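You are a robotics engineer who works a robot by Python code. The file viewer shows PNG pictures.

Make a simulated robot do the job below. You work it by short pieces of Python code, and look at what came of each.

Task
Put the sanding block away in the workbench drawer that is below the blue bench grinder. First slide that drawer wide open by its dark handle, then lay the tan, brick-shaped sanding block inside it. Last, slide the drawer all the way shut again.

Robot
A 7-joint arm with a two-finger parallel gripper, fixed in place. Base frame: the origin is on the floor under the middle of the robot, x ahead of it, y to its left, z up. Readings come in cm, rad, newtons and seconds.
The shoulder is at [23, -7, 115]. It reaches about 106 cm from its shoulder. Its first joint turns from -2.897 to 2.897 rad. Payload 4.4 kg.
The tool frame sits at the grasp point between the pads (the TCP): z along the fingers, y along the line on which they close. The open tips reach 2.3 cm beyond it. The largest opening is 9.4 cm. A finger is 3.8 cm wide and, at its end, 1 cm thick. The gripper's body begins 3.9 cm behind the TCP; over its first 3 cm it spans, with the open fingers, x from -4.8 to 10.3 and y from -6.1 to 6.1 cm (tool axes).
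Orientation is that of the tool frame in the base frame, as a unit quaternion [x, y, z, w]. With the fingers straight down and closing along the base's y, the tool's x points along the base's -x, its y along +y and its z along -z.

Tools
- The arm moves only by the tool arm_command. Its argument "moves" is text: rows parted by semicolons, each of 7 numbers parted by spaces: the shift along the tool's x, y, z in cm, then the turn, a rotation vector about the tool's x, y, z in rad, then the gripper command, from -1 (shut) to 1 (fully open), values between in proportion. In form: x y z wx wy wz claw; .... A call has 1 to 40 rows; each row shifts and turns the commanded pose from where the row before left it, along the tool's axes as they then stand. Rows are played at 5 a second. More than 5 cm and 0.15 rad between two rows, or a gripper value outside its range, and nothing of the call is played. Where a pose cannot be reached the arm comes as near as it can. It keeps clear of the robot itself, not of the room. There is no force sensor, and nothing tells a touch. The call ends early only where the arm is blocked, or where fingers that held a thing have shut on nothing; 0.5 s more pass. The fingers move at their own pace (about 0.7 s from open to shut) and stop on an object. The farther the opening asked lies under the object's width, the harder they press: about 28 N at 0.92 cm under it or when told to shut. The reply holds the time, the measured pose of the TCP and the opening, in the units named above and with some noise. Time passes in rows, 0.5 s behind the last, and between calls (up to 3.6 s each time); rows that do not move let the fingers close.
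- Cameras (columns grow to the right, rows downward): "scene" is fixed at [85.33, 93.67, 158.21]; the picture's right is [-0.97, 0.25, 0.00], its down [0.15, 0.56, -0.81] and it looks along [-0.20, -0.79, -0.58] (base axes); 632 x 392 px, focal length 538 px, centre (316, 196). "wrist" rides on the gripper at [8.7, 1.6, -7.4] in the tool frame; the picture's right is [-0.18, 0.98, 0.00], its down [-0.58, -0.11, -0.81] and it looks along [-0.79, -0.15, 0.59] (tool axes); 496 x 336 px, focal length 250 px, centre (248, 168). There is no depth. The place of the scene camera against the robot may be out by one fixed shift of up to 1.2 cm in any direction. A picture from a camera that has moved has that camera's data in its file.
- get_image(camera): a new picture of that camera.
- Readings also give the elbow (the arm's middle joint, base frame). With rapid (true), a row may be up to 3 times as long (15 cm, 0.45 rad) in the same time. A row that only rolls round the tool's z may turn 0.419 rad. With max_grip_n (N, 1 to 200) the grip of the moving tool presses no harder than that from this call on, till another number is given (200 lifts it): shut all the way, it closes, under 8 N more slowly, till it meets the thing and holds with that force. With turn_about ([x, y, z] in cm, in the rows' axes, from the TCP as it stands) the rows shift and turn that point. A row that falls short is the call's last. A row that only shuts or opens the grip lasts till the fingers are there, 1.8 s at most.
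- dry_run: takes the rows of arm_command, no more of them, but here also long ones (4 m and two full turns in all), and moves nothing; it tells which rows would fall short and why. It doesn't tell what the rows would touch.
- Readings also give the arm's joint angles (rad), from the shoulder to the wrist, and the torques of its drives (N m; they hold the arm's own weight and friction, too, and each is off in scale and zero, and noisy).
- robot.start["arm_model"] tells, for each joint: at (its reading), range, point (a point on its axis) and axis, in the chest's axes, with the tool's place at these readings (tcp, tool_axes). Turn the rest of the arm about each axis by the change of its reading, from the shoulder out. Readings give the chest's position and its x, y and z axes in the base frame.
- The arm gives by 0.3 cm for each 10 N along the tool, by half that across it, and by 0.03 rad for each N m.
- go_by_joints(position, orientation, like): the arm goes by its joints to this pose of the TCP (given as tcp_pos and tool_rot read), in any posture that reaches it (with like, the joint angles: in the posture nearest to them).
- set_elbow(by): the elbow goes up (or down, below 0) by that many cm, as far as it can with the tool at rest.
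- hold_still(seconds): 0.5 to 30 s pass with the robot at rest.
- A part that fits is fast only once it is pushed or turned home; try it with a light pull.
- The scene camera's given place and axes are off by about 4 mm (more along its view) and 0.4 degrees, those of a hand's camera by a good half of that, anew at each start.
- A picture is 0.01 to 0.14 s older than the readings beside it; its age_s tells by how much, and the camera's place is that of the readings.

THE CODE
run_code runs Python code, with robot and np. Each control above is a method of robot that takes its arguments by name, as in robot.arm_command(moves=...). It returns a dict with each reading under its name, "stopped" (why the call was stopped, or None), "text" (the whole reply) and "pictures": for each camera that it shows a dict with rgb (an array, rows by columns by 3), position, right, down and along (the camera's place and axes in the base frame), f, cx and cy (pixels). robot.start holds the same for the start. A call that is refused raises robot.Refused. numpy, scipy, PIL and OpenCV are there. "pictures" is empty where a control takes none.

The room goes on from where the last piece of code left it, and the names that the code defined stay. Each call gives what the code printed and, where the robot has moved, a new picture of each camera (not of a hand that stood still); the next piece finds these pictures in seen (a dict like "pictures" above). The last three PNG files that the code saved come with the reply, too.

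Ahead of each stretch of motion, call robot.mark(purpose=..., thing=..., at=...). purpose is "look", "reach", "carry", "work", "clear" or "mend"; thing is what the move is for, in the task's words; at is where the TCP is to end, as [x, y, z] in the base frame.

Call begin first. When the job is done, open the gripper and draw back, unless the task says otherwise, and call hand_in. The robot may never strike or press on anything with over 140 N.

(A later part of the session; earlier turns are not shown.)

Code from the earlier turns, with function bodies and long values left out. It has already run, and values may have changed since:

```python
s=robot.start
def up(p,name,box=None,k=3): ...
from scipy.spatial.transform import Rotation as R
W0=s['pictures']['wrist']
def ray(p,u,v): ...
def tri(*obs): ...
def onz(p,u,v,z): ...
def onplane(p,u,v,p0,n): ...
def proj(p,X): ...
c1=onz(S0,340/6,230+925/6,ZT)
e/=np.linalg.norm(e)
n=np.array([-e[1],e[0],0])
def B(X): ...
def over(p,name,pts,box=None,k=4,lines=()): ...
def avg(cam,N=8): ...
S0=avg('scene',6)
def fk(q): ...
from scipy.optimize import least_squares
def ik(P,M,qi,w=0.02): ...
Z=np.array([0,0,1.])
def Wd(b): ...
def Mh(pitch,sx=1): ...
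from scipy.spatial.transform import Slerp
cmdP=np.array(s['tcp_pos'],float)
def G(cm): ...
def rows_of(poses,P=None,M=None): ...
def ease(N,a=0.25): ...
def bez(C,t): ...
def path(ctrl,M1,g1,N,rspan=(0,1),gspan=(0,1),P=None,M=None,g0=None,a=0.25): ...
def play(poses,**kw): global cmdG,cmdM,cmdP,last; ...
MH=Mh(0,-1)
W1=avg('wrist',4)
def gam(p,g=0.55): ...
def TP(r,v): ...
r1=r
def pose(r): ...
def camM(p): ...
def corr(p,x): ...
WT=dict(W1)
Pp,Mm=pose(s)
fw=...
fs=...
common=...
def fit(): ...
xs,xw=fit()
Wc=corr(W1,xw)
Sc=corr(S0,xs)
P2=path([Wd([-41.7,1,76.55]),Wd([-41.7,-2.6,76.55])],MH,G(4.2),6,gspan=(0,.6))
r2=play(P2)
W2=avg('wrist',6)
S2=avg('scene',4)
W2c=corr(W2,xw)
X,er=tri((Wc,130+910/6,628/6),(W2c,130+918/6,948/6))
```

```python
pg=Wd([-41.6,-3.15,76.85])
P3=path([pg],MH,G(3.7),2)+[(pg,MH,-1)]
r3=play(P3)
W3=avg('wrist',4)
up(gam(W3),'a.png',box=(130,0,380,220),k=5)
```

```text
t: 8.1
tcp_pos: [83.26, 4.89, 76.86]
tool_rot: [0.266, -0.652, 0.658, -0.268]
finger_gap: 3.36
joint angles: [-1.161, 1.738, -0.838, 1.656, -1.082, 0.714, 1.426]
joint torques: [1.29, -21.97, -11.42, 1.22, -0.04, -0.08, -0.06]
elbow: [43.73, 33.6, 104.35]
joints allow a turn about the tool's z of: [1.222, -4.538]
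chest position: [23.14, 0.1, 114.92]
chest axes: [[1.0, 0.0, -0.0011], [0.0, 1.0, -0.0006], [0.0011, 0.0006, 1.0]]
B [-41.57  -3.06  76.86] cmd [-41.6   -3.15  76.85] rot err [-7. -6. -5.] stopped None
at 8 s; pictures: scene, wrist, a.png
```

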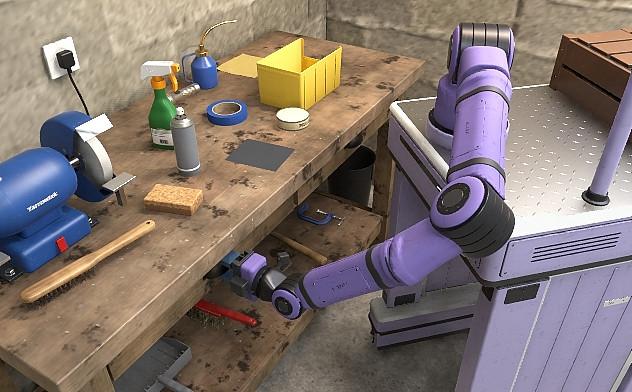

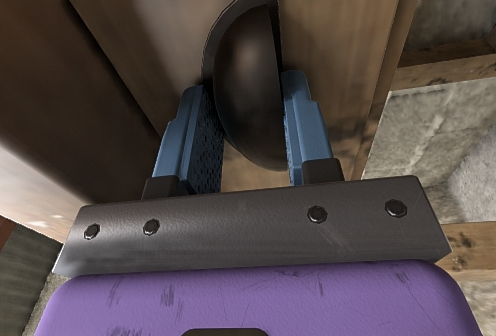

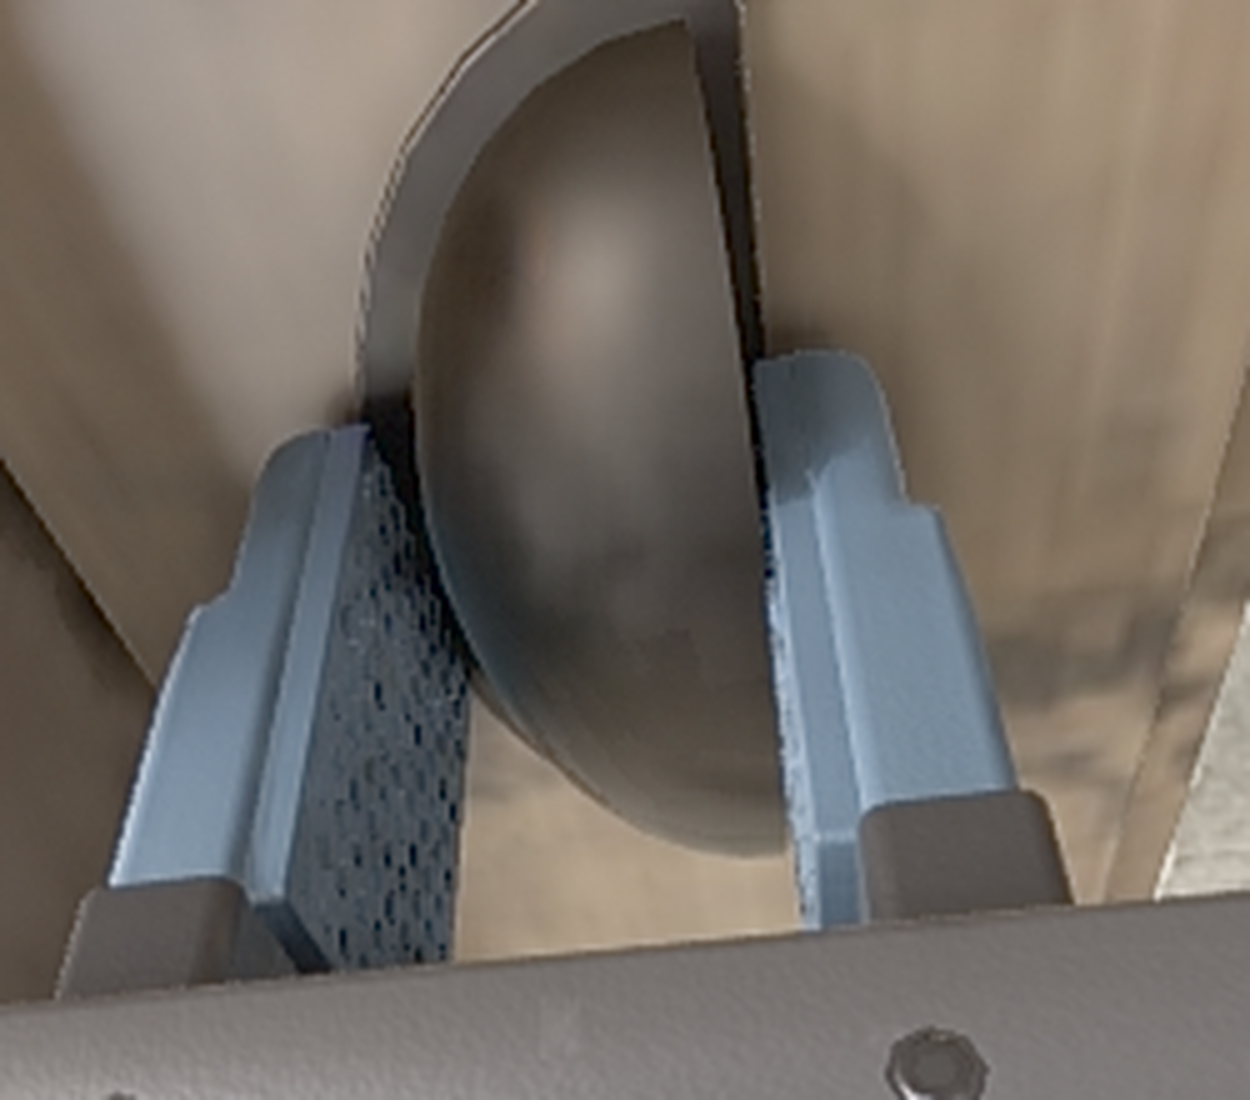

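```python
p=Wd([-41.6,-3.15+20,76.85])
P4=path([p],MH,-1,16,a=0.3)
print(robot.dry_run(moves=rows_of(path([Wd([-41.6,32,76.85])],MH,-1,20)))['text'])
robot.mark(purpose='work',thing='drawer below the bench grinder, slid open by its dark handle',at=[round(float(x),1) for x in p])
r4=play(P4)
W4=avg('wrist',4);S4=avg('scene',4)
up(S4,'a.png',box=(60,130,420,392),k=4)
```

```text
every row is in reach
t: 11.6
tcp_pos: [69.58, 18.57, 76.95]
tool_rot: [0.264, -0.652, 0.658, -0.267]
finger_gap: 3.36
joint angles: [-1.403, 1.602, -0.637, 1.721, -0.901, 0.963, 1.318]
joint torques: [-4.16, -26.75, -6.87, -2.94, -0.51, 0.38, -0.15]
elbow: [33.35, 38.43, 110.29]
joints allow a turn about the tool's z of: [2.094, -4.538]
chest position: [23.15, 0.08, 114.92]
chest axes: [[1.0, 0.0, -0.0011], [0.0, 1.0, -0.0004], [0.0011, 0.0004, 1.0]]
B [-41.69  16.29  76.95] cmd [-41.6   16.85  76.85] rot err [-6. -7. -9.] stopped None
at 12 s; pictures: scene, wrist, a.png
```

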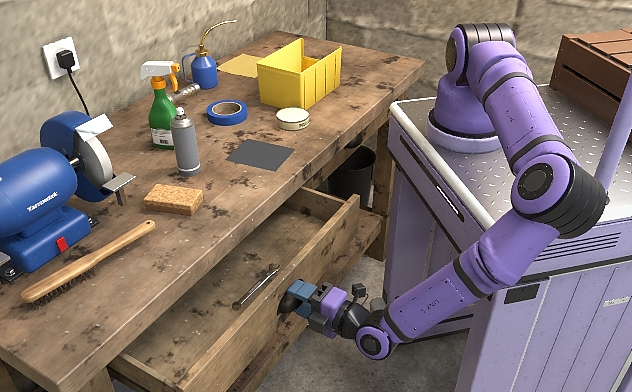

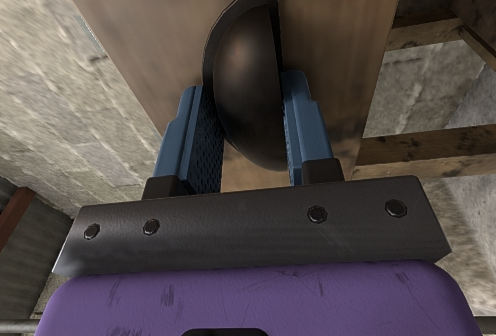

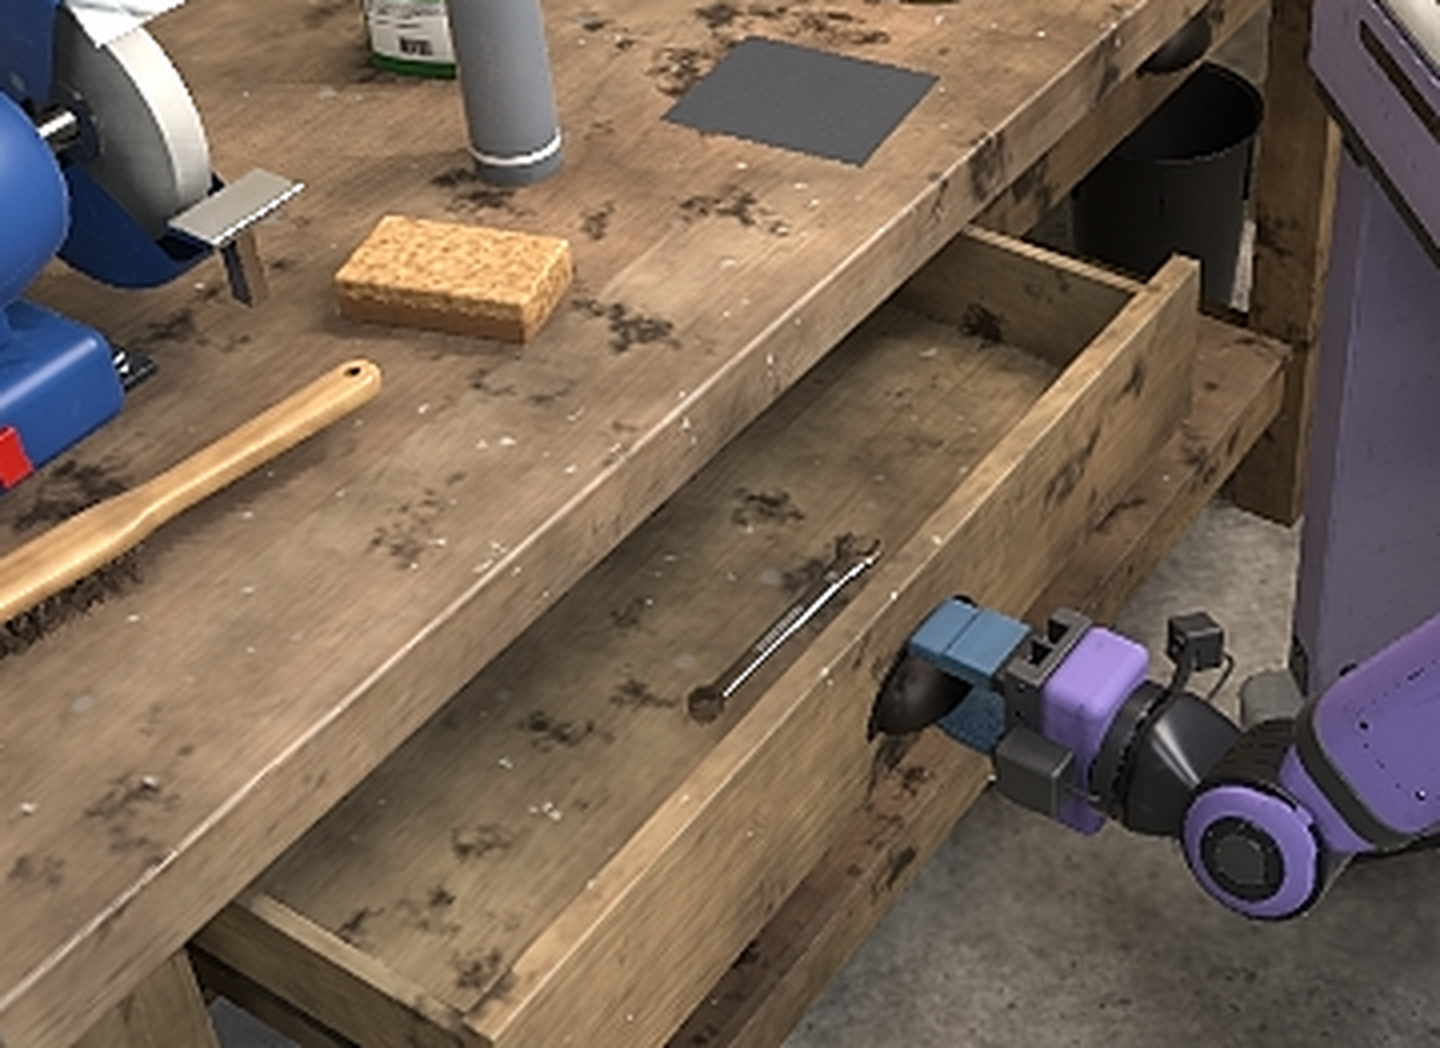

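```python
p=Wd([-41.65,23.5,76.88])
robot.mark(purpose='work',thing='drawer below the bench grinder, slid open by its dark handle',at=[round(float(x),1) for x in p])
r5=play(path([p],MH,-1,8,a=0.2))
```

```text
t: 13.5
tcp_pos: [64.81, 23.24, 76.9]
tool_rot: [0.264, -0.652, 0.658, -0.267]
finger_gap: 3.36
joint angles: [-1.47, 1.566, -0.576, 1.7, -0.836, 1.065, 1.279]
joint torques: [-3.76, -26.4, -6.85, -2.97, -0.54, 0.22, -0.12]
elbow: [29.73, 39.32, 111.71]
joints allow a turn about the tool's z of: [2.269, -4.538]
chest position: [23.14, 0.09, 114.92]
chest axes: [[1.0, -0.0001, -0.0011], [0.0001, 1.0, -0.0005], [0.0011, 0.0005, 1.0]]
B [-41.8   22.96  76.9 ] cmd [-41.65  23.5   76.88] rot err [-6. -7. -9.] stopped None
at 14 s; pictures: scene, wrist
```

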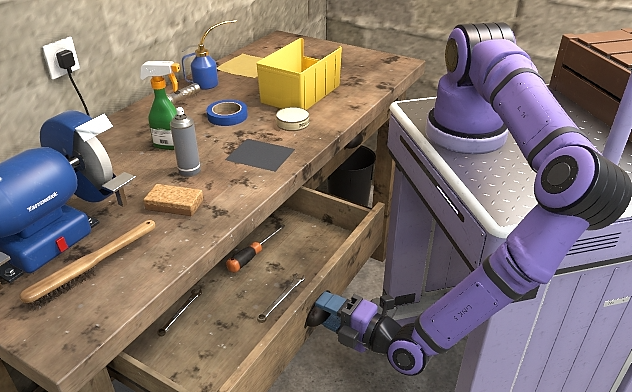

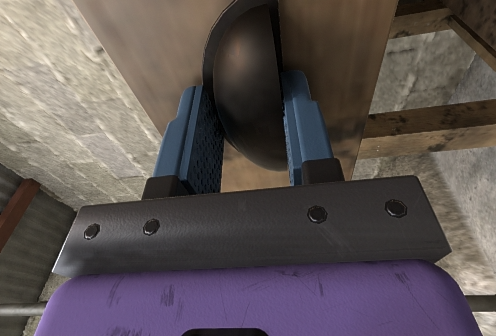

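```python
X=onz(corr(S4,xs),60+1199/4,130+263/4,82.3);print('corner at 19.35',X,B(X))
p=Wd([-41.8,29.5,76.88])
robot.mark(purpose='work',thing='drawer below the bench grinder, slid open by its dark handle',at=[round(float(x),1) for x in p])
r6=play(path([p],MH,-1,8,a=0.2))
S6=avg('scene',4);up(S6,'a.png',box=(90,130,450,392),k=4)
```

```text
corner at 19.35 [49.37 -5.48 82.3 ] [-72.96  13.38  82.3 ]
t: 15.4
tcp_pos: [60.56, 27.56, 77.06]
tool_rot: [0.264, -0.652, 0.658, -0.267]
finger_gap: 3.36
joint angles: [-1.525, 1.539, -0.525, 1.66, -0.782, 1.161, 1.244]
joint torques: [-3.31, -26.3, -5.64, -3.7, -0.47, 0.45, -0.2]
elbow: [27.07, 39.66, 112.73]
joints allow a turn about the tool's z of: [1.92, -4.538]
chest position: [23.15, 0.1, 114.92]
chest axes: [[1.0, -0.0001, -0.0011], [0.0001, 1.0, -0.0006], [0.0011, 0.0006, 1.0]]
B [-41.79  29.02  77.06] cmd [-41.8   29.5   76.88] rot err [-6. -7. -9.] stopped None
at 15 s; pictures: scene, wrist, a.png
```

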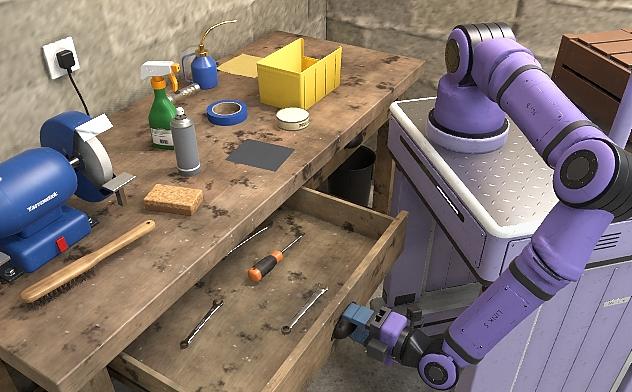

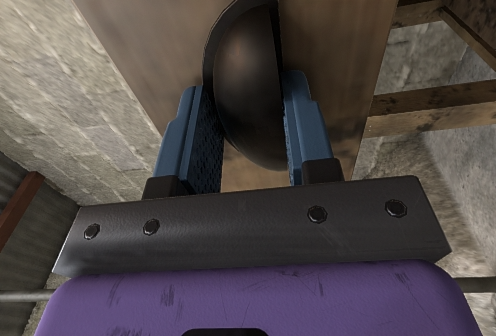

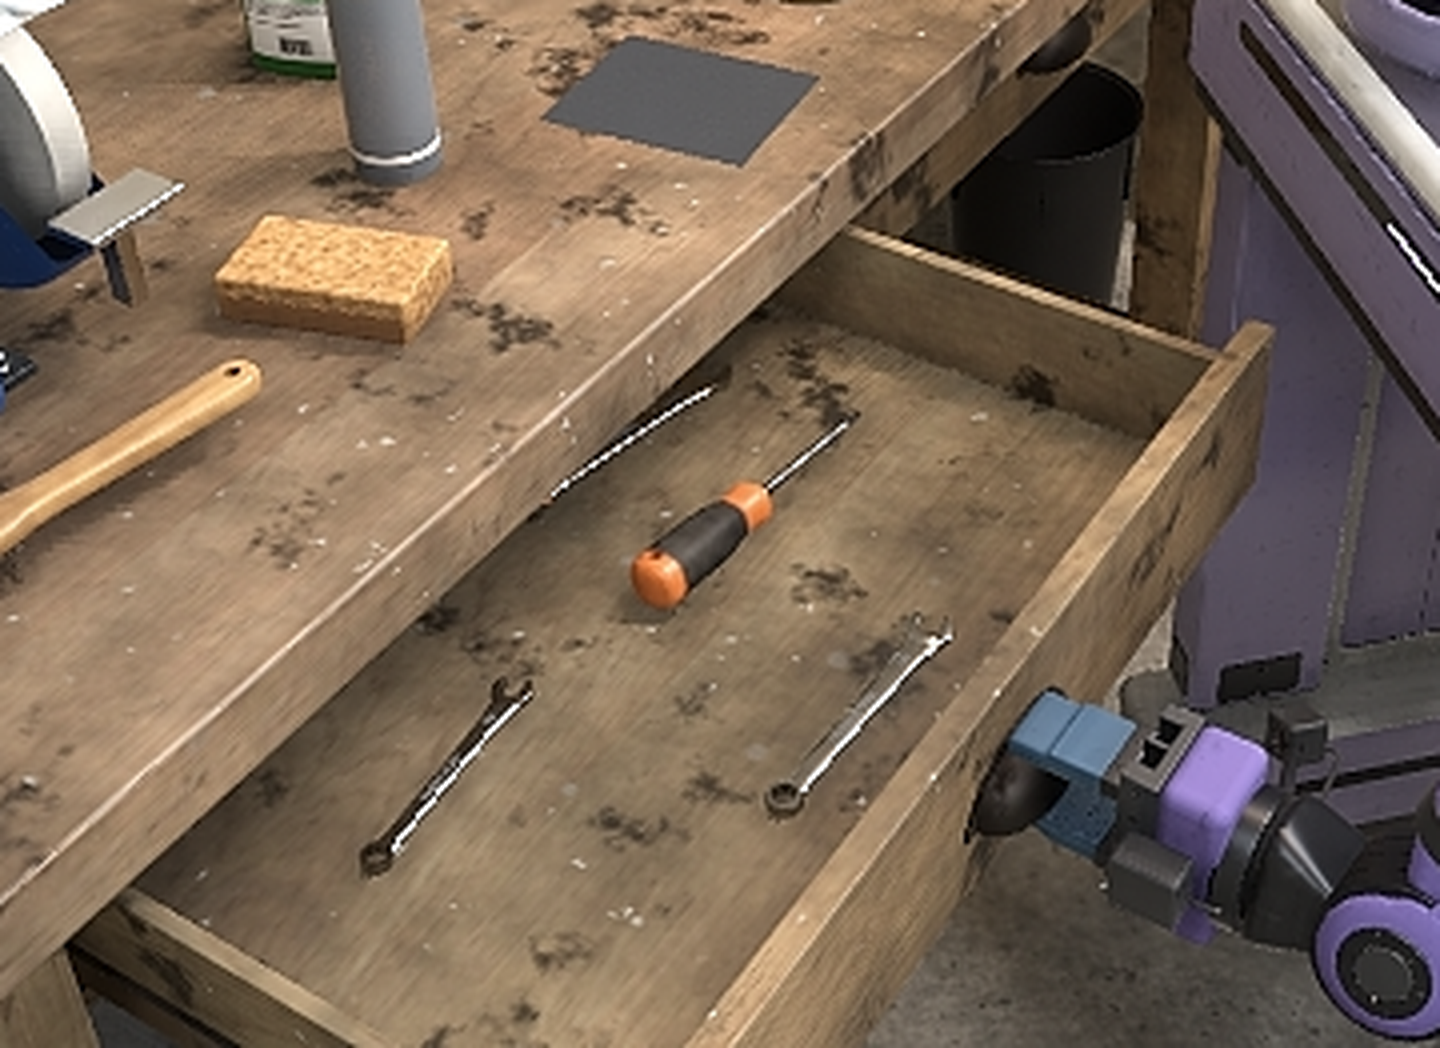

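```python
Sc=corr(S6,xs)
print('bench back corner',B(onz(Sc,692/2.5,78/2.5,87.8)),B(onz(Sc,1062/2.5,152/2.5,87.8)))
for z in(93,94,95): print(z,onz(Sc,350+165/4,60+172/4,z),onz(Sc,350+550/4,60+690/4,z))
print('apron bottom',onplane(Sc,350+340/4,60+640/4,[35.5,0,0],np.array([1.,0,0])))
X=onz(Sc,90+1273/4,130+328/4,82.3);print('drawer corner',X,B(X))
# floor height from the right wall
a=onz(Sc,90+1210/4,130+362/4,81);print('wall top',B(a))
for ee in(-69.5,-70.5): print(ee,B(onplane(Sc,90+1210/4,130+362/4,c1+e*ee,e)),B(onplane(Sc,90+1145/4,130+440/4,c1+e*ee,e)),B(onplane(Sc,90+810/4,130+318/4,c1+e*ee,e)))
print('inner front edge',B(onz(Sc,90+1000/4,130+635/4,82.3)))
for nm,uv in[('w1a',(785,800)),('w1b',(930,625)),('w2a',(375,860)),('w2b',(515,690)),('sd1',(655,595)),('sd2',(855,415))]:
    print(nm,B(onz(Sc,90+uv[0]/4,130+uv[1]/4,72.5)))
for nm,uv in [('bl',(268,357)),('br',(548,393)),('brr',(620,298))]:
    X=onz(Sc,100+uv[0]/6,150+uv[1]/6,87.85);print(nm,X,B(X))
for h in(2.6,2.9):
  Xs=[onz(Sc,100+uv[0]/6,150+uv[1]/6,87.85+h) for uv in [(261,295),(546,336),(618,238),(336,202)]];print(h,[B(X) for X in Xs],B(np.mean(Xs,0)))
print('can',B(onz(Sc,100+537/6,150+125/6,87.85)),'rest foot',B(onz(Sc,100+140/6,150+335/6,87.85)),'brush end',B(onz(Sc,100+310/6,150+435/6,90)))
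for z in (93,94,95,96): print(z,[B(onz(Sc,100+u/6,150+v/6,z)) for u,v in[(215,158),(85,248),(125,222)]])
```

```text
bench back corner [-146.68  -61.03   87.8 ] [-147.82   -0.43   87.8 ]
93 [ 32.72 -30.45  93.  ] [34.7  25.87 93.  ]
94 [ 33.53 -28.55  94.  ] [35.47 26.91 94.  ]
95 [ 34.33 -26.65  95.  ] [36.25 27.95 95.  ]
apron bottom [35.5   7.34 81.93]
drawer corner [40.49  3.45 82.3 ] [-73.01  25.98  82.3 ]
wall top [-69.79  23.58  81.  ]
-69.5 [-69.5   23.69  81.24] [-69.5   20.08  73.76] [-69.5   -4.02  73.58]
-70.5 [-70.5   23.31  80.4 ] [-70.5   19.66  72.84] [-70.5   -4.7   72.66]
inner front edge [-43.41  24.28  82.3 ]
w1a [-36.22  16.08  72.5 ]
w1b [-50.59  16.16  72.5 ]
w2a [-22.69   0.82  72.5 ]
w2b [-35.02  -0.46  72.5 ]
sd1 [-44.66   1.71  72.5 ]
sd2 [-63.77   3.01  72.5 ]
bl [98.69 -5.03 87.85] [-37.56 -20.96  87.85]
br [89.04 -0.36 87.85] [-41.15 -10.85  87.85]
brr [86.08 -5.49 87.85] [-46.86 -12.42  87.85]
2.6 [array([-37.86, -20.93,  90.45]), array([-41.23, -10.55,  90.45]), array([-47.12, -12.32,  90.45]), array([-43.52, -22.85,  90.45])] [-42.43 -16.66  90.45]
2.9 [array([-37.59, -20.58,  90.75]), array([-40.95, -10.24,  90.75]), array([-46.81, -12.  ,  90.75]), array([-43.23, -22.49,  90.75])] [-42.15 -16.33  90.75]
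can [-54.14 -22.98  87.85] rest foot [-36.12 -25.94  87.85] brush end [-33.3 -14.1  90. ]
93 [array([-40.85, -25.63,  93.  ]), array([-34.44, -25.3 ,  93.  ]), array([-36.28, -25.32,  93.  ])]
94 [array([-39.88, -24.34,  94.  ]), array([-33.56, -24.02,  94.  ]), array([-35.38, -24.04,  94.  ])]
95 [array([-38.91, -23.05,  95.  ]), array([-32.69, -22.74,  95.  ]), array([-34.48, -22.76,  95.  ])]
96 [array([-37.94, -21.77,  96.  ]), array([-31.82, -21.46,  96.  ]), array([-33.58, -21.47,  96.  ])]
at 15 s; pictures: none, as the robot has not moved
```

```python
p=Wd([-41.83,33.0,76.92])
robot.mark(purpose='work',thing='drawer below the bench grinder, slid open by its dark handle',at=[round(float(x),1) for x in p])
r7=play(path([p],MH,-1,5,a=0.2))
S7=avg('scene',4);W7=avg('wrist',2)
X=onz(corr(S7,xs),0,0,82.3)
up(S7,'a.png',box=(90,130,450,392),k=4)
```

```text
t: 16.8
tcp_pos: [57.92, 30.16, 77.07]
tool_rot: [0.265, -0.652, 0.658, -0.268]
finger_gap: 3.36
joint angles: [-1.555, 1.529, -0.497, 1.628, -0.752, 1.22, 1.223]
joint torques: [-2.78, -27.59, -7.2, -3.01, -0.36, 1.16, -0.06]
elbow: [26.23, 39.77, 112.99]
joints allow a turn about the tool's z of: [1.571, -4.538]
chest position: [23.15, 0.11, 114.91]
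chest axes: [[1.0, -0.0001, -0.0011], [0.0001, 1.0, -0.0007], [0.0011, 0.0007, 1.0]]
B [-41.84  32.73  77.07] cmd [-41.83  33.    76.92] rot err [-6. -7. -7.] stopped None
at 17 s; pictures: scene, wrist, a.png
```

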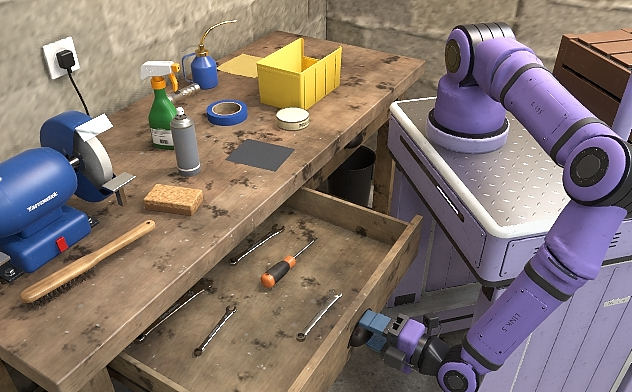

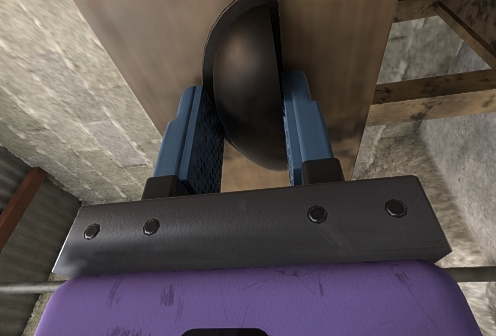

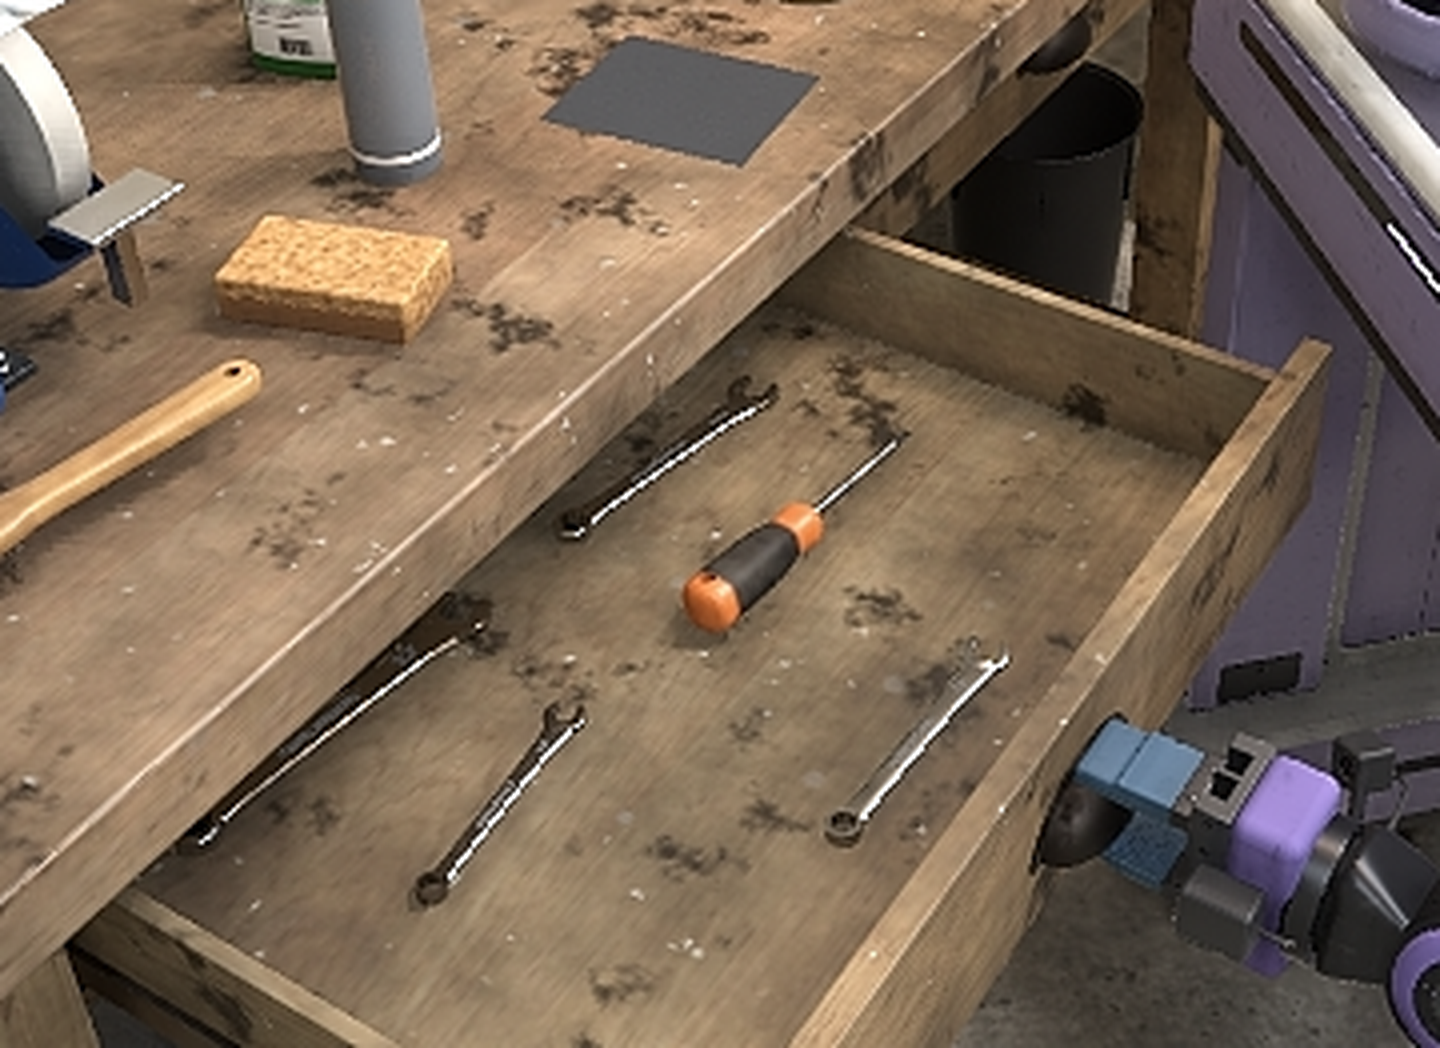

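```python
def Md(ang):
    u=e*np.sin(ang)-n*np.cos(ang);x=-u;z=-Z;return np.c_[x,np.cross(z,x),z]
MB=Md(np.radians(18.8))
def grid(xr,yr,zr,N=4): return np.array([[x,y,z] for x in np.linspace(*xr,N) for y in np.linspace(*yr,N) for z in np.linspace(*zr,N)])
def hand(g):
    h=max((g+1)/2*9.4,3.36)/2
    return np.vstack([grid((-1.9,1.9),(h,h+1.3),(-3.9,2.3)),grid((-1.9,1.9),(-h-1.3,-h),(-3.9,2.3)),grid((-4.8,3),(-6.1,6.1),(-9,-3.9)),grid((7,10.5),(0,3.4),(-9.5,-5.6)),grid((-4.5,4.5),(-4.5,4.5),(-22,-9))])
def Bv(X): d=X-c1;return np.c_[d@e,d@n,X[:,2]]
def dbox(X,lo,hi): return np.linalg.norm(np.maximum(0,np.maximum(np.array(lo)-X,X-np.array(hi))),axis=1).min()
OB={'front':([-73,28,70.7],[-10.5,30.2,82.4]),'handle':([-46,30,75.2],[-37,32.8,78.6]),'bench':([-148,-61,83],[0,-.3,87.9]),'can':([-57,-26,88],[-51.2,-20,104.5]),'grinder':([-41,-50,88],[0,-24,108])}
def check(P,extra=None):
    q=np.array(last['joint angles'])
    for p,m,g in P:
        H=hand(g) if extra is None else np.vstack([hand(g),extra])
        X=p+H@m.T;Xb=Bv(X);q,err=ik(p,m,q)
        print(B(p),round(g,2),{k:round(float(dbox(Xb,*v)),1) for k,v in OB.items()},'cart',round(dbox(X,[-40,-29,0],[35.7,29,94.5]),1),q)
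p0=cmdP.copy();pa=Wd([-41.83,33.0,76.95]);pb=Wd([-41.83,35.6,77.0])
Prel=[(pa,MH,G(5)),(pa,MH,G(5.2)),(pa,MH,G(5.4)),(Wd([-41.83,33.8,76.95]),MH,G(5.6)),(Wd([-41.83,35.4,77.0]),MH,G(5.8)),(Wd([-41.83,36.7,77.8]),MH,G(6))]
ctrl=[Prel[-1][0],Wd([-41.8,39,95]),Wd([-42,10,104]),Wd([-42.4,-16.6,107]),Wd([-42.4,-16.6,97.5])]
N=24
t=(np.arange(N)+.5)/N;v=np.minimum(1,np.minimum(0.55+t/0.4,(1-t)/0.2));ts=np.cumsum(v)/v.sum()
sl=Slerp([0,1],R.from_matrix([MH,MB]))
Parc=[(bez(ctrl,t),sl(float(np.clip((t-0.03)/0.85,0,1))).as_matrix(),G(6+2.8*min(1,t*2))) for t in ts]
check(Prel+Parc)
print(robot.dry_run(moves=rows_of(Prel+Parc))['text'])
```

```text
[-41.83  33.    76.95] 0.06 {'front': 0.5, 'handle': 0.8, 'bench': 31.1, 'can': 51.8, 'grinder': 55.2} cart 7.9 [-1.56  1.53 -0.49  1.63 -0.75  1.21  1.22]
[-41.83  33.    76.95] 0.11 {'front': 0.5, 'handle': 0.8, 'bench': 31.1, 'can': 51.7, 'grinder': 55.2} cart 7.9 [-1.56  1.53 -0.49  1.63 -0.75  1.21  1.22]
[-41.83  33.    76.95] 0.15 {'front': 0.5, 'handle': 1.0, 'bench': 31.1, 'can': 51.7, 'grinder': 55.2} cart 7.9 [-1.56  1.53 -0.49  1.63 -0.75  1.21  1.22]
[-41.83  33.8   76.95] 0.19 {'front': 1.3, 'handle': 1.0, 'bench': 31.9, 'can': 52.5, 'grinder': 55.9} cart 7.4 [-1.56  1.52 -0.49  1.62 -0.75  1.23  1.22]
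[-41.83  35.4   77.  ] 0.23 {'front': 2.9, 'handle': 1.1, 'bench': 33.4, 'can': 54.1, 'grinder': 57.5} cart 6.7 [-1.58  1.52 -0.48  1.6  -0.73  1.25  1.21]
[-41.83  36.7   77.8 ] 0.28 {'front': 4.2, 'handle': 1.6, 'bench': 34.7, 'can': 55.2, 'grinder': 58.7} cart 6.3 [-1.59  1.5  -0.47  1.6  -0.73  1.27  1.2 ]
[-41.83  36.81  79.77] 0.31 {'front': 4.3, 'handle': 1.7, 'bench': 34.8, 'can': 55.2, 'grinder': 58.6} cart 6.2 [-1.6   1.46 -0.48  1.64 -0.74  1.27  1.19]
[-41.83  36.56  81.97] 0.35 {'front': 4.2, 'handle': 1.6, 'bench': 34.3, 'can': 54.6, 'grinder': 58.0} cart 6.6 [-1.59  1.4  -0.48  1.68 -0.71  1.24  1.2 ]
[-41.83  35.81  84.35] 0.4 {'front': 3.5, 'handle': 1.5, 'bench': 33.2, 'can': 53.6, 'grinder': 56.9} cart 7.1 [-1.57  1.33 -0.49  1.73 -0.69  1.21  1.21]
[-41.84  34.42  86.87] 0.45 {'front': 2.4, 'handle': 3.1, 'bench': 31.6, 'can': 52.0, 'grinder': 55.1} cart 7.8 [-1.55  1.25 -0.5   1.78 -0.67  1.16  1.23]
[-41.86  32.32  89.42] 0.51 {'front': 2.1, 'handle': 5.3, 'bench': 29.5, 'can': 49.6, 'grinder': 52.6} cart 8.9 [-1.51  1.17 -0.52  1.83 -0.65  1.1   1.23]
[-41.88  29.69  91.75] 0.57 {'front': 3.6, 'handle': 7.4, 'bench': 27.1, 'can': 46.5, 'grinder': 49.6} cart 10.6 [-1.47  1.1  -0.53  1.88 -0.64  1.03  1.23]
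[-41.91  26.64  93.86] 0.62 {'front': 5.7, 'handle': 9.8, 'bench': 24.5, 'can': 43.1, 'grinder': 46.2} cart 12.8 [-1.41  1.02 -0.55  1.92 -0.63  0.96  1.23]
[-41.94  23.23  95.76] 0.68 {'front': 8.3, 'handle': 12.6, 'bench': 21.9, 'can': 39.4, 'grinder': 42.5} cart 15.4 [-1.35  0.96 -0.57  1.95 -0.62  0.9   1.21]
[-41.97  19.56  97.45] 0.74 {'front': 11.5, 'handle': 15.7, 'bench': 19.4, 'can': 35.4, 'grinder': 38.7} cart 18.6 [-1.27  0.89 -0.58  1.97 -0.6   0.84  1.17]
[-42.01  15.7   98.91] 0.8 {'front': 14.8, 'handle': 19.0, 'bench': 16.8, 'can': 31.3, 'grinder': 34.7} cart 22.1 [-1.18  0.84 -0.58  1.98 -0.58  0.78  1.12]
[-42.05  11.74 100.14] 0.86 {'front': 17.6, 'handle': 21.8, 'bench': 14.2, 'can': 27.2, 'grinder': 30.6} cart 25.7 [-1.07  0.79 -0.56  1.97 -0.54  0.74  1.06]
[-42.1    7.76 101.15] 0.87 {'front': 20.4, 'handle': 24.7, 'bench': 12.0, 'can': 23.2, 'grinder': 26.7} cart 29.3 [-0.95  0.75 -0.53  1.95 -0.49  0.7   0.98]
[-42.14   3.84 101.93] 0.87 {'front': 23.5, 'handle': 27.8, 'bench': 10.7, 'can': 19.4, 'grinder': 23.0} cart 32.6 [-0.82  0.72 -0.48  1.91 -0.42  0.68  0.9 ]
[-42.18   0.05 102.46] 0.87 {'front': 26.6, 'handle': 30.9, 'bench': 10.4, 'can': 15.8, 'grinder': 19.2} cart 35.6 [-0.69  0.7  -0.42  1.87 -0.35  0.68  0.8 ]
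[-42.23  -3.53 102.74] 0.87 {'front': 29.7, 'handle': 33.9, 'bench': 10.5, 'can': 12.5, 'grinder': 15.3} cart 38.5 [-0.55  0.69 -0.36  1.81 -0.26  0.68  0.71]
[-42.27  -6.82 102.76] 0.87 {'front': 32.7, 'handle': 36.8, 'bench': 11.0, 'can': 9.6, 'grinder': 11.9} cart 41.1 [-0.43  0.7  -0.29  1.75 -0.17  0.7   0.63]
[-42.31  -9.75 102.51] 0.87 {'front': 35.3, 'handle': 39.4, 'bench': 11.2, 'can': 7.3, 'grinder': 9.1} cart 43.5 [-0.31  0.72 -0.22  1.7  -0.08  0.73  0.55]
[-42.34 -12.26 101.98] 0.87 {'front': 37.6, 'handle': 41.6, 'bench': 11.2, 'can': 5.6, 'grinder': 7.0} cart 45.4 [-0.21  0.75 -0.16  1.64  0.    0.75  0.49]
[-42.37 -14.26 101.15] 0.87 {'front': 39.5, 'handle': 43.4, 'bench': 10.9, 'can': 4.2, 'grinder': 4.9} cart 47.0 [-0.12  0.78 -0.1   1.59  0.08  0.78  0.45]
[-42.39 -15.61 100.09] 0.87 {'front': 40.0, 'handle': 43.9, 'bench': 9.9, 'can': 3.8, 'grinder': 3.6} cart 47.7 [-0.09  0.81 -0.09  1.56  0.09  0.78  0.43]
[-42.4  -16.28  99.07] 0.87 {'front': 40.0, 'handle': 43.8, 'bench': 8.9, 'can': 3.6, 'grinder': 3.1} cart 48.0 [-0.09  0.83 -0.09  1.54  0.09  0.77  0.42]
[-42.4  -16.54  98.24] 0.87 {'front': 39.8, 'handle': 43.6, 'bench': 8.0, 'can': 3.5, 'grinder': 2.9} cart 48.0 [-0.08  0.84 -0.09  1.54  0.1   0.76  0.42]
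[-42.4  -16.6   97.69] 0.87 {'front': 39.5, 'handle': 43.3, 'bench': 7.5, 'can': 3.4, 'grinder': 2.8} cart 47.9 [-0.08  0.85 -0.09  1.54  0.1   0.76  0.42]
[-42.4 -16.6  97.5] 0.87 {'front': 39.4, 'handle': 43.2, 'bench': 7.3, 'can': 3.4, 'grinder': 2.8} cart 47.9 [-0.08  0.85 -0.09  1.54  0.1   0.75  0.42]
every row is in reach
at 17 s; pictures: scene, wrist
```

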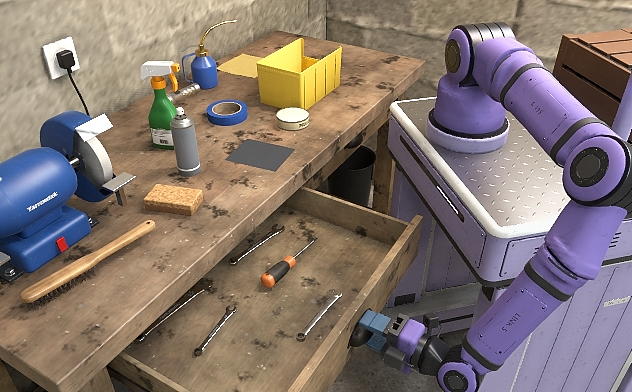

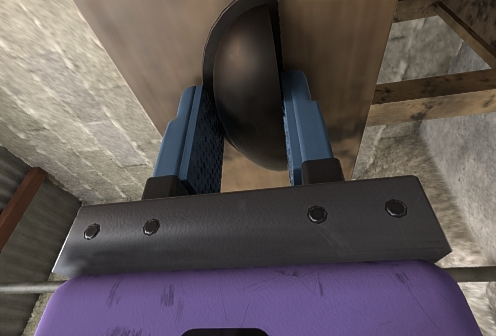

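```python
sh=[B(onplane(Sc,u/2.5,v/2.5,c1+e*ee,e)) for u,v,ee in[(283,312,-40),(255,333,-34),(278,420,-38)]];print('shield',sh)
assert max(x[1] for x in sh)<-23.5
robot.mark(purpose='clear',thing='dark handle of the drawer',at=[round(float(x),1) for x in Prel[-1][0]])
r=play(Prel)
assert r['stopped'] is None and r['finger_gap']>5
ctrl=[Wd([-41.8,41,96]),Wd([-42,10,103]),Wd([-42.5,-16.3,106]),Wd([-42.5,-16.3,97.0])]
Parc=path(ctrl,MB,G(8.8),25,rspan=(0.04,0.88),gspan=(0.1,0.6),a=0.18)
robot.mark(purpose='reach',thing='sanding block',at=[round(float(x),1) for x in Wd([-42.4,-16.6,90.7])])
r8=play(Parc)
W8=avg('wrist',4);S8=avg('scene',4);up(W8,'a.png',k=3);up(S8,'b.png',box=(60,60,300,240),k=5)
```

```text
shield [array([-40.  , -27.79, 105.5 ]), array([-34.  , -23.53, 107.64]), array([-38.  , -29.37,  95.51])]
t: 18.6
tcp_pos: [55.11, 33.08, 77.67]
tool_rot: [-0.271, 0.655, -0.652, 0.269]
finger_gap: 5.83
joint angles: [-1.593, 1.499, -0.469, 1.607, -0.728, 1.272, 1.199]
joint torques: [0.75, -26.09, -10.28, -1.06, -0.33, 1.41, -0.12]
elbow: [24.24, 39.82, 114.65]
joints allow a turn about the tool's z of: [1.396, -4.538]
chest position: [23.13, 0.13, 114.92]
chest axes: [[1.0, -0.0002, -0.0009], [0.0002, 1.0, -0.0009], [0.0009, 0.0009, 1.0]]
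B [-41.78  36.78  77.67] cmd [-41.83  36.7   77.8 ] rot err [3. 4. 4.] stopped None
t: 23.9
tcp_pos: [91.74, -5.15, 96.87]
tool_rot: [0.228, 0.974, -0.001, 0.001]
finger_gap: 8.91
joint angles: [-0.08, 0.852, -0.079, 1.559, 0.086, 0.733, 0.424]
joint torques: [0.36, -27.4, -1.71, -8.57, 0.06, 0.01, 0.06]
elbow: [60.63, -4.43, 142.56]
joints allow a turn about the tool's z of: [3.142, -4.189]
chest position: [23.15, -0.09, 114.91]
chest axes: [[1.0, -0.0001, -0.0016], [0.0001, 1.0, 0.0002], [0.0016, -0.0002, 1.0]]
B [-42.6  -16.16  96.87] cmd [-42.5 -16.3  97. ] rot err [-2. -1.  3.] stopped None
at 24 s; pictures: scene, wrist, a.png, b.png
```

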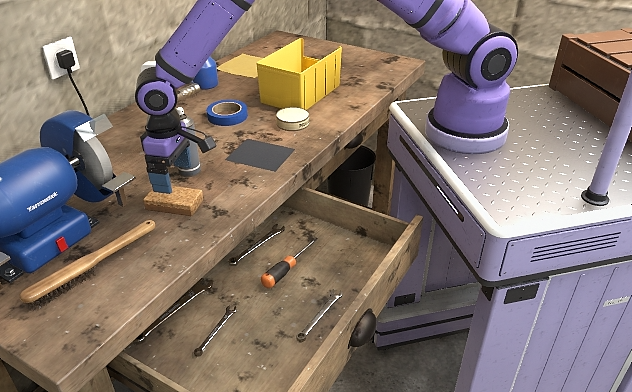

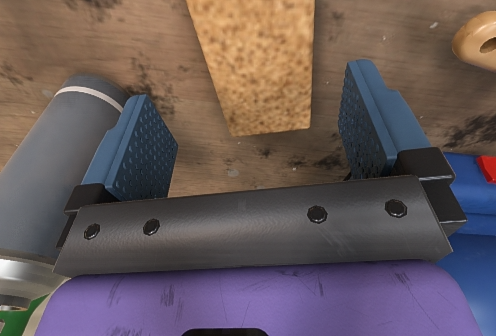

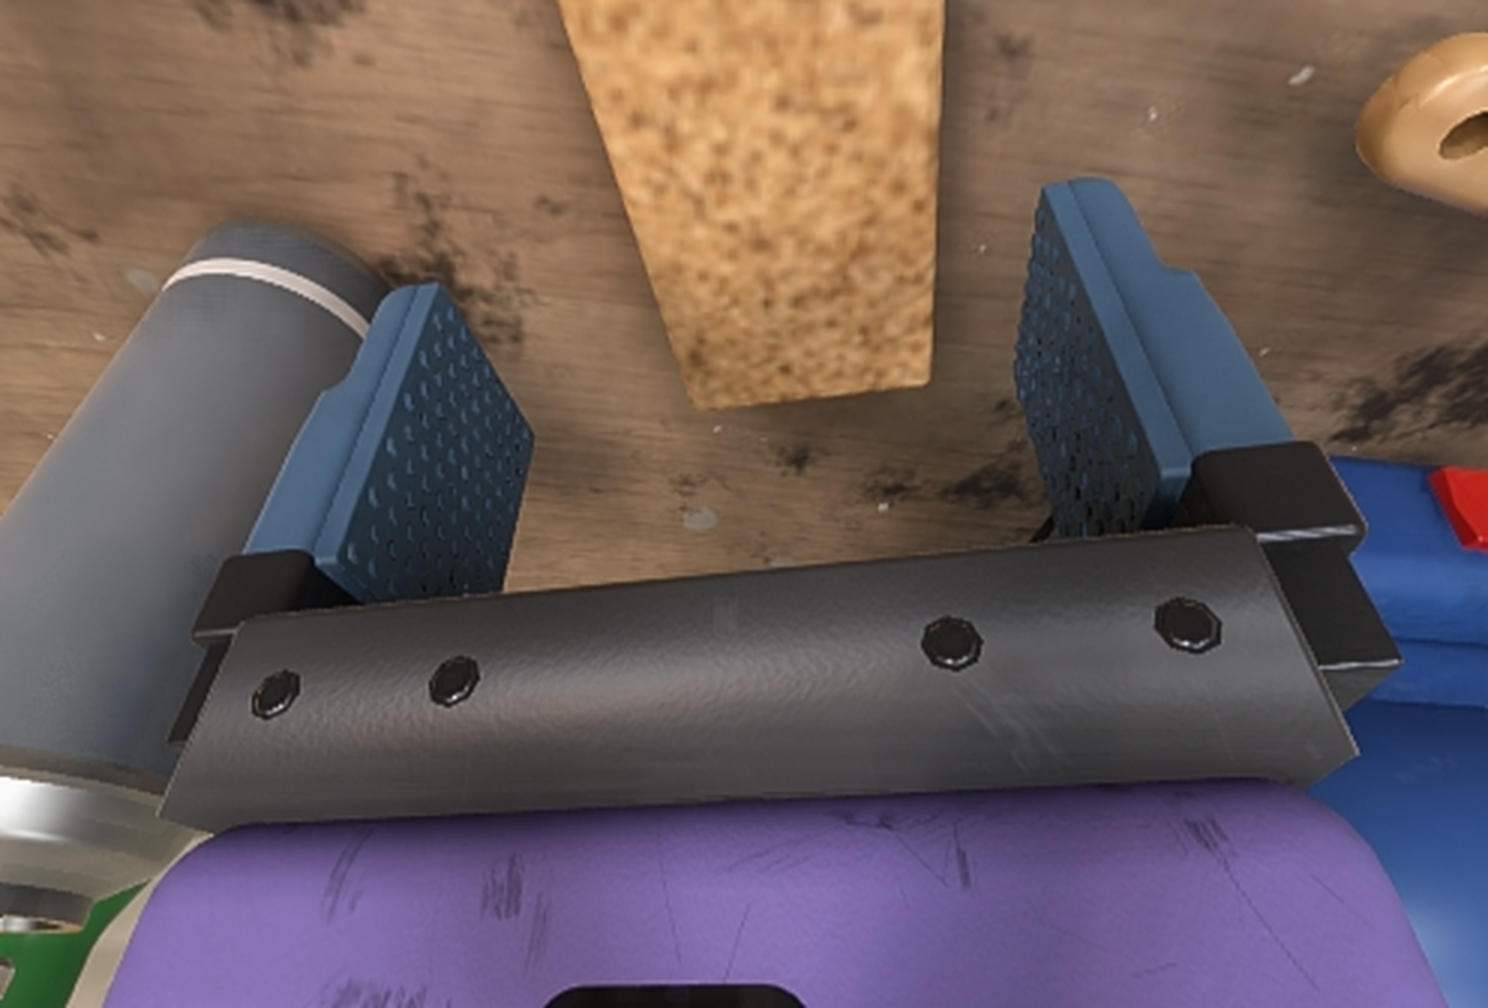

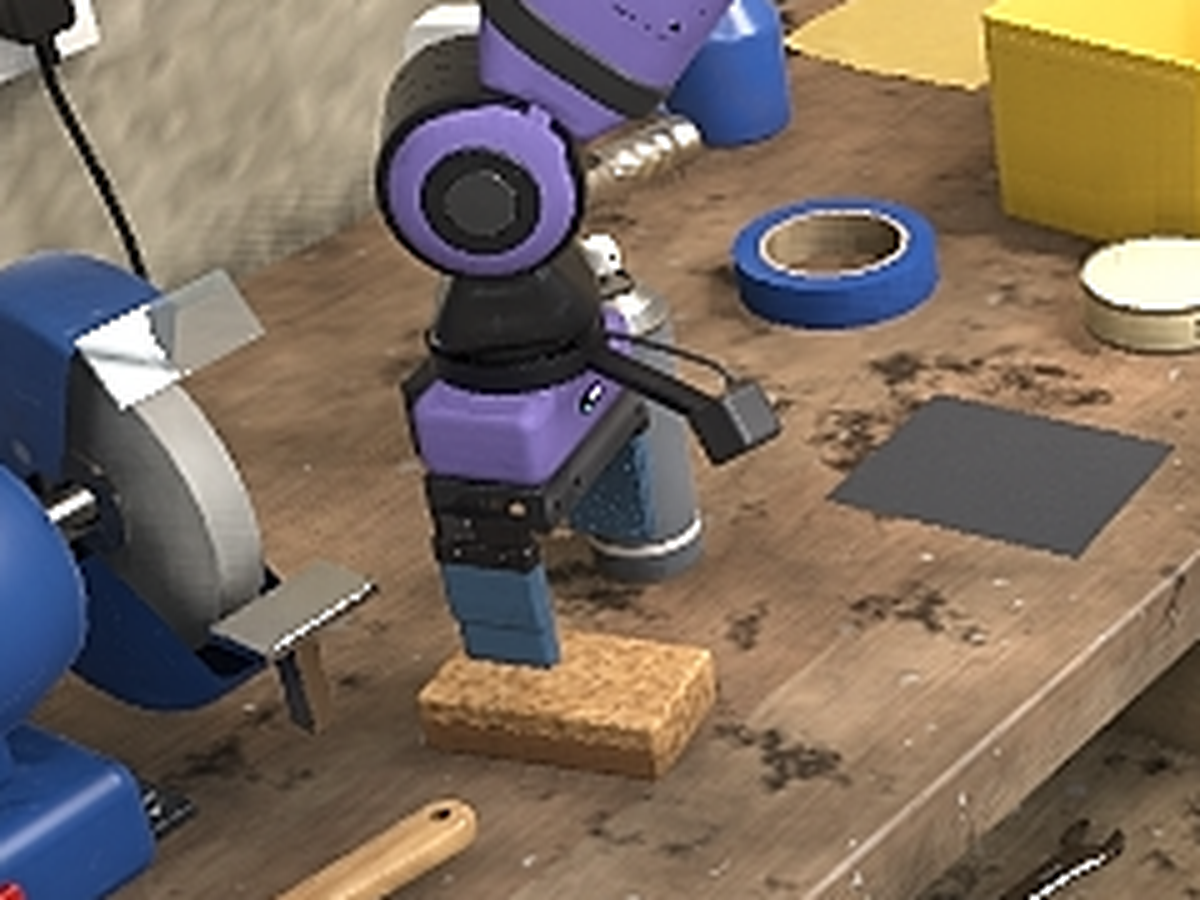

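```python
W8c=corr(W8,xw);Pp,Mm=pose(r8)
for a,b in[((930,386),(261,295)),((697,411),(336,202))]:
    X,er=tri((W8c,a[0]/3,a[1]/3),(Sc,100+b[0]/6,150+b[1]/6));print(B(X),er)
for a,b in[((1301,76),(394,492)),((698,518),(250,212))]:
    X,er=tri((W8c,a[0]/3,a[1]/3),(Sc,100+b[0]/6,150+b[1]/6));print('bench spot',B(X),er)
for uv in[(930,386),(697,411),(945,0),(558,0)]:
    X=onz(W8c,uv[0]/3,uv[1]/3,90.5);print(B(X),Mm.T@(X-Pp))
print('brush end',Mm.T@(onz(W8c,1355/3,135/3,90)-Pp))
```

```text
[-37.47 -20.41  90.89] [0.0, 0.0]
[-43.08 -22.27  90.86] [0.06, 0.06]
bench spot [-33.33 -11.93  89.15] [1.2, 1.2]
bench spot [-42.5  -26.86  90.02] [0.78, 0.78]
[-37.28 -20.78  90.5 ] [-6.09  3.53  6.38]
[-43.07 -22.57  90.5 ] [-5.9  -2.53  6.39]
[-40.02 -12.38  90.5 ] [2.74 3.68 6.36]
[-46.18 -13.28  90.5 ] [ 3.9  -2.44  6.36]
brush end [-1.25 11.51  6.86]
at 24 s; pictures: none, as the robot has not moved
```

```python
pgb=Pp+Mm@np.array([-0.2,0.6,0]);pgb[2]=90.95
robot.mark(purpose='reach',thing='sanding block',at=[round(float(x),1) for x in pgb])
r9=play(path([pgb+Z*3,pgb],MB,G(8.4),6)+[(pgb,MB,-1)],max_grip_n=20)
W9=avg('wrist',4);S9=avg('scene',4);up(S9,'b.png',box=(100,120,260,240),k=7)
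```

```text
t: 26.3
tcp_pos: [91.99, -4.65, 90.77]
tool_rot: [0.231, 0.973, 0.002, -0.003]
finger_gap: 6.15
joint angles: [-0.077, 0.949, -0.068, 1.534, 0.098, 0.663, 0.426]
joint torques: [0.95, -28.67, -1.52, -7.71, 0.15, 0.12, -0.04]
elbow: [63.63, -3.76, 138.84]
joints allow a turn about the tool's z of: [3.142, -4.189]
chest position: [23.15, -0.08, 114.91]
chest axes: [[1.0, 0.0001, -0.0016], [-0.0001, 1.0, 0.0002], [0.0016, -0.0002, 1.0]]
B [-42.07 -15.98  90.77] cmd [-41.96 -16.15  90.95] rot err [ 5.  5. -3.] stopped None
at 26 s; pictures: scene, wrist, b.png
```

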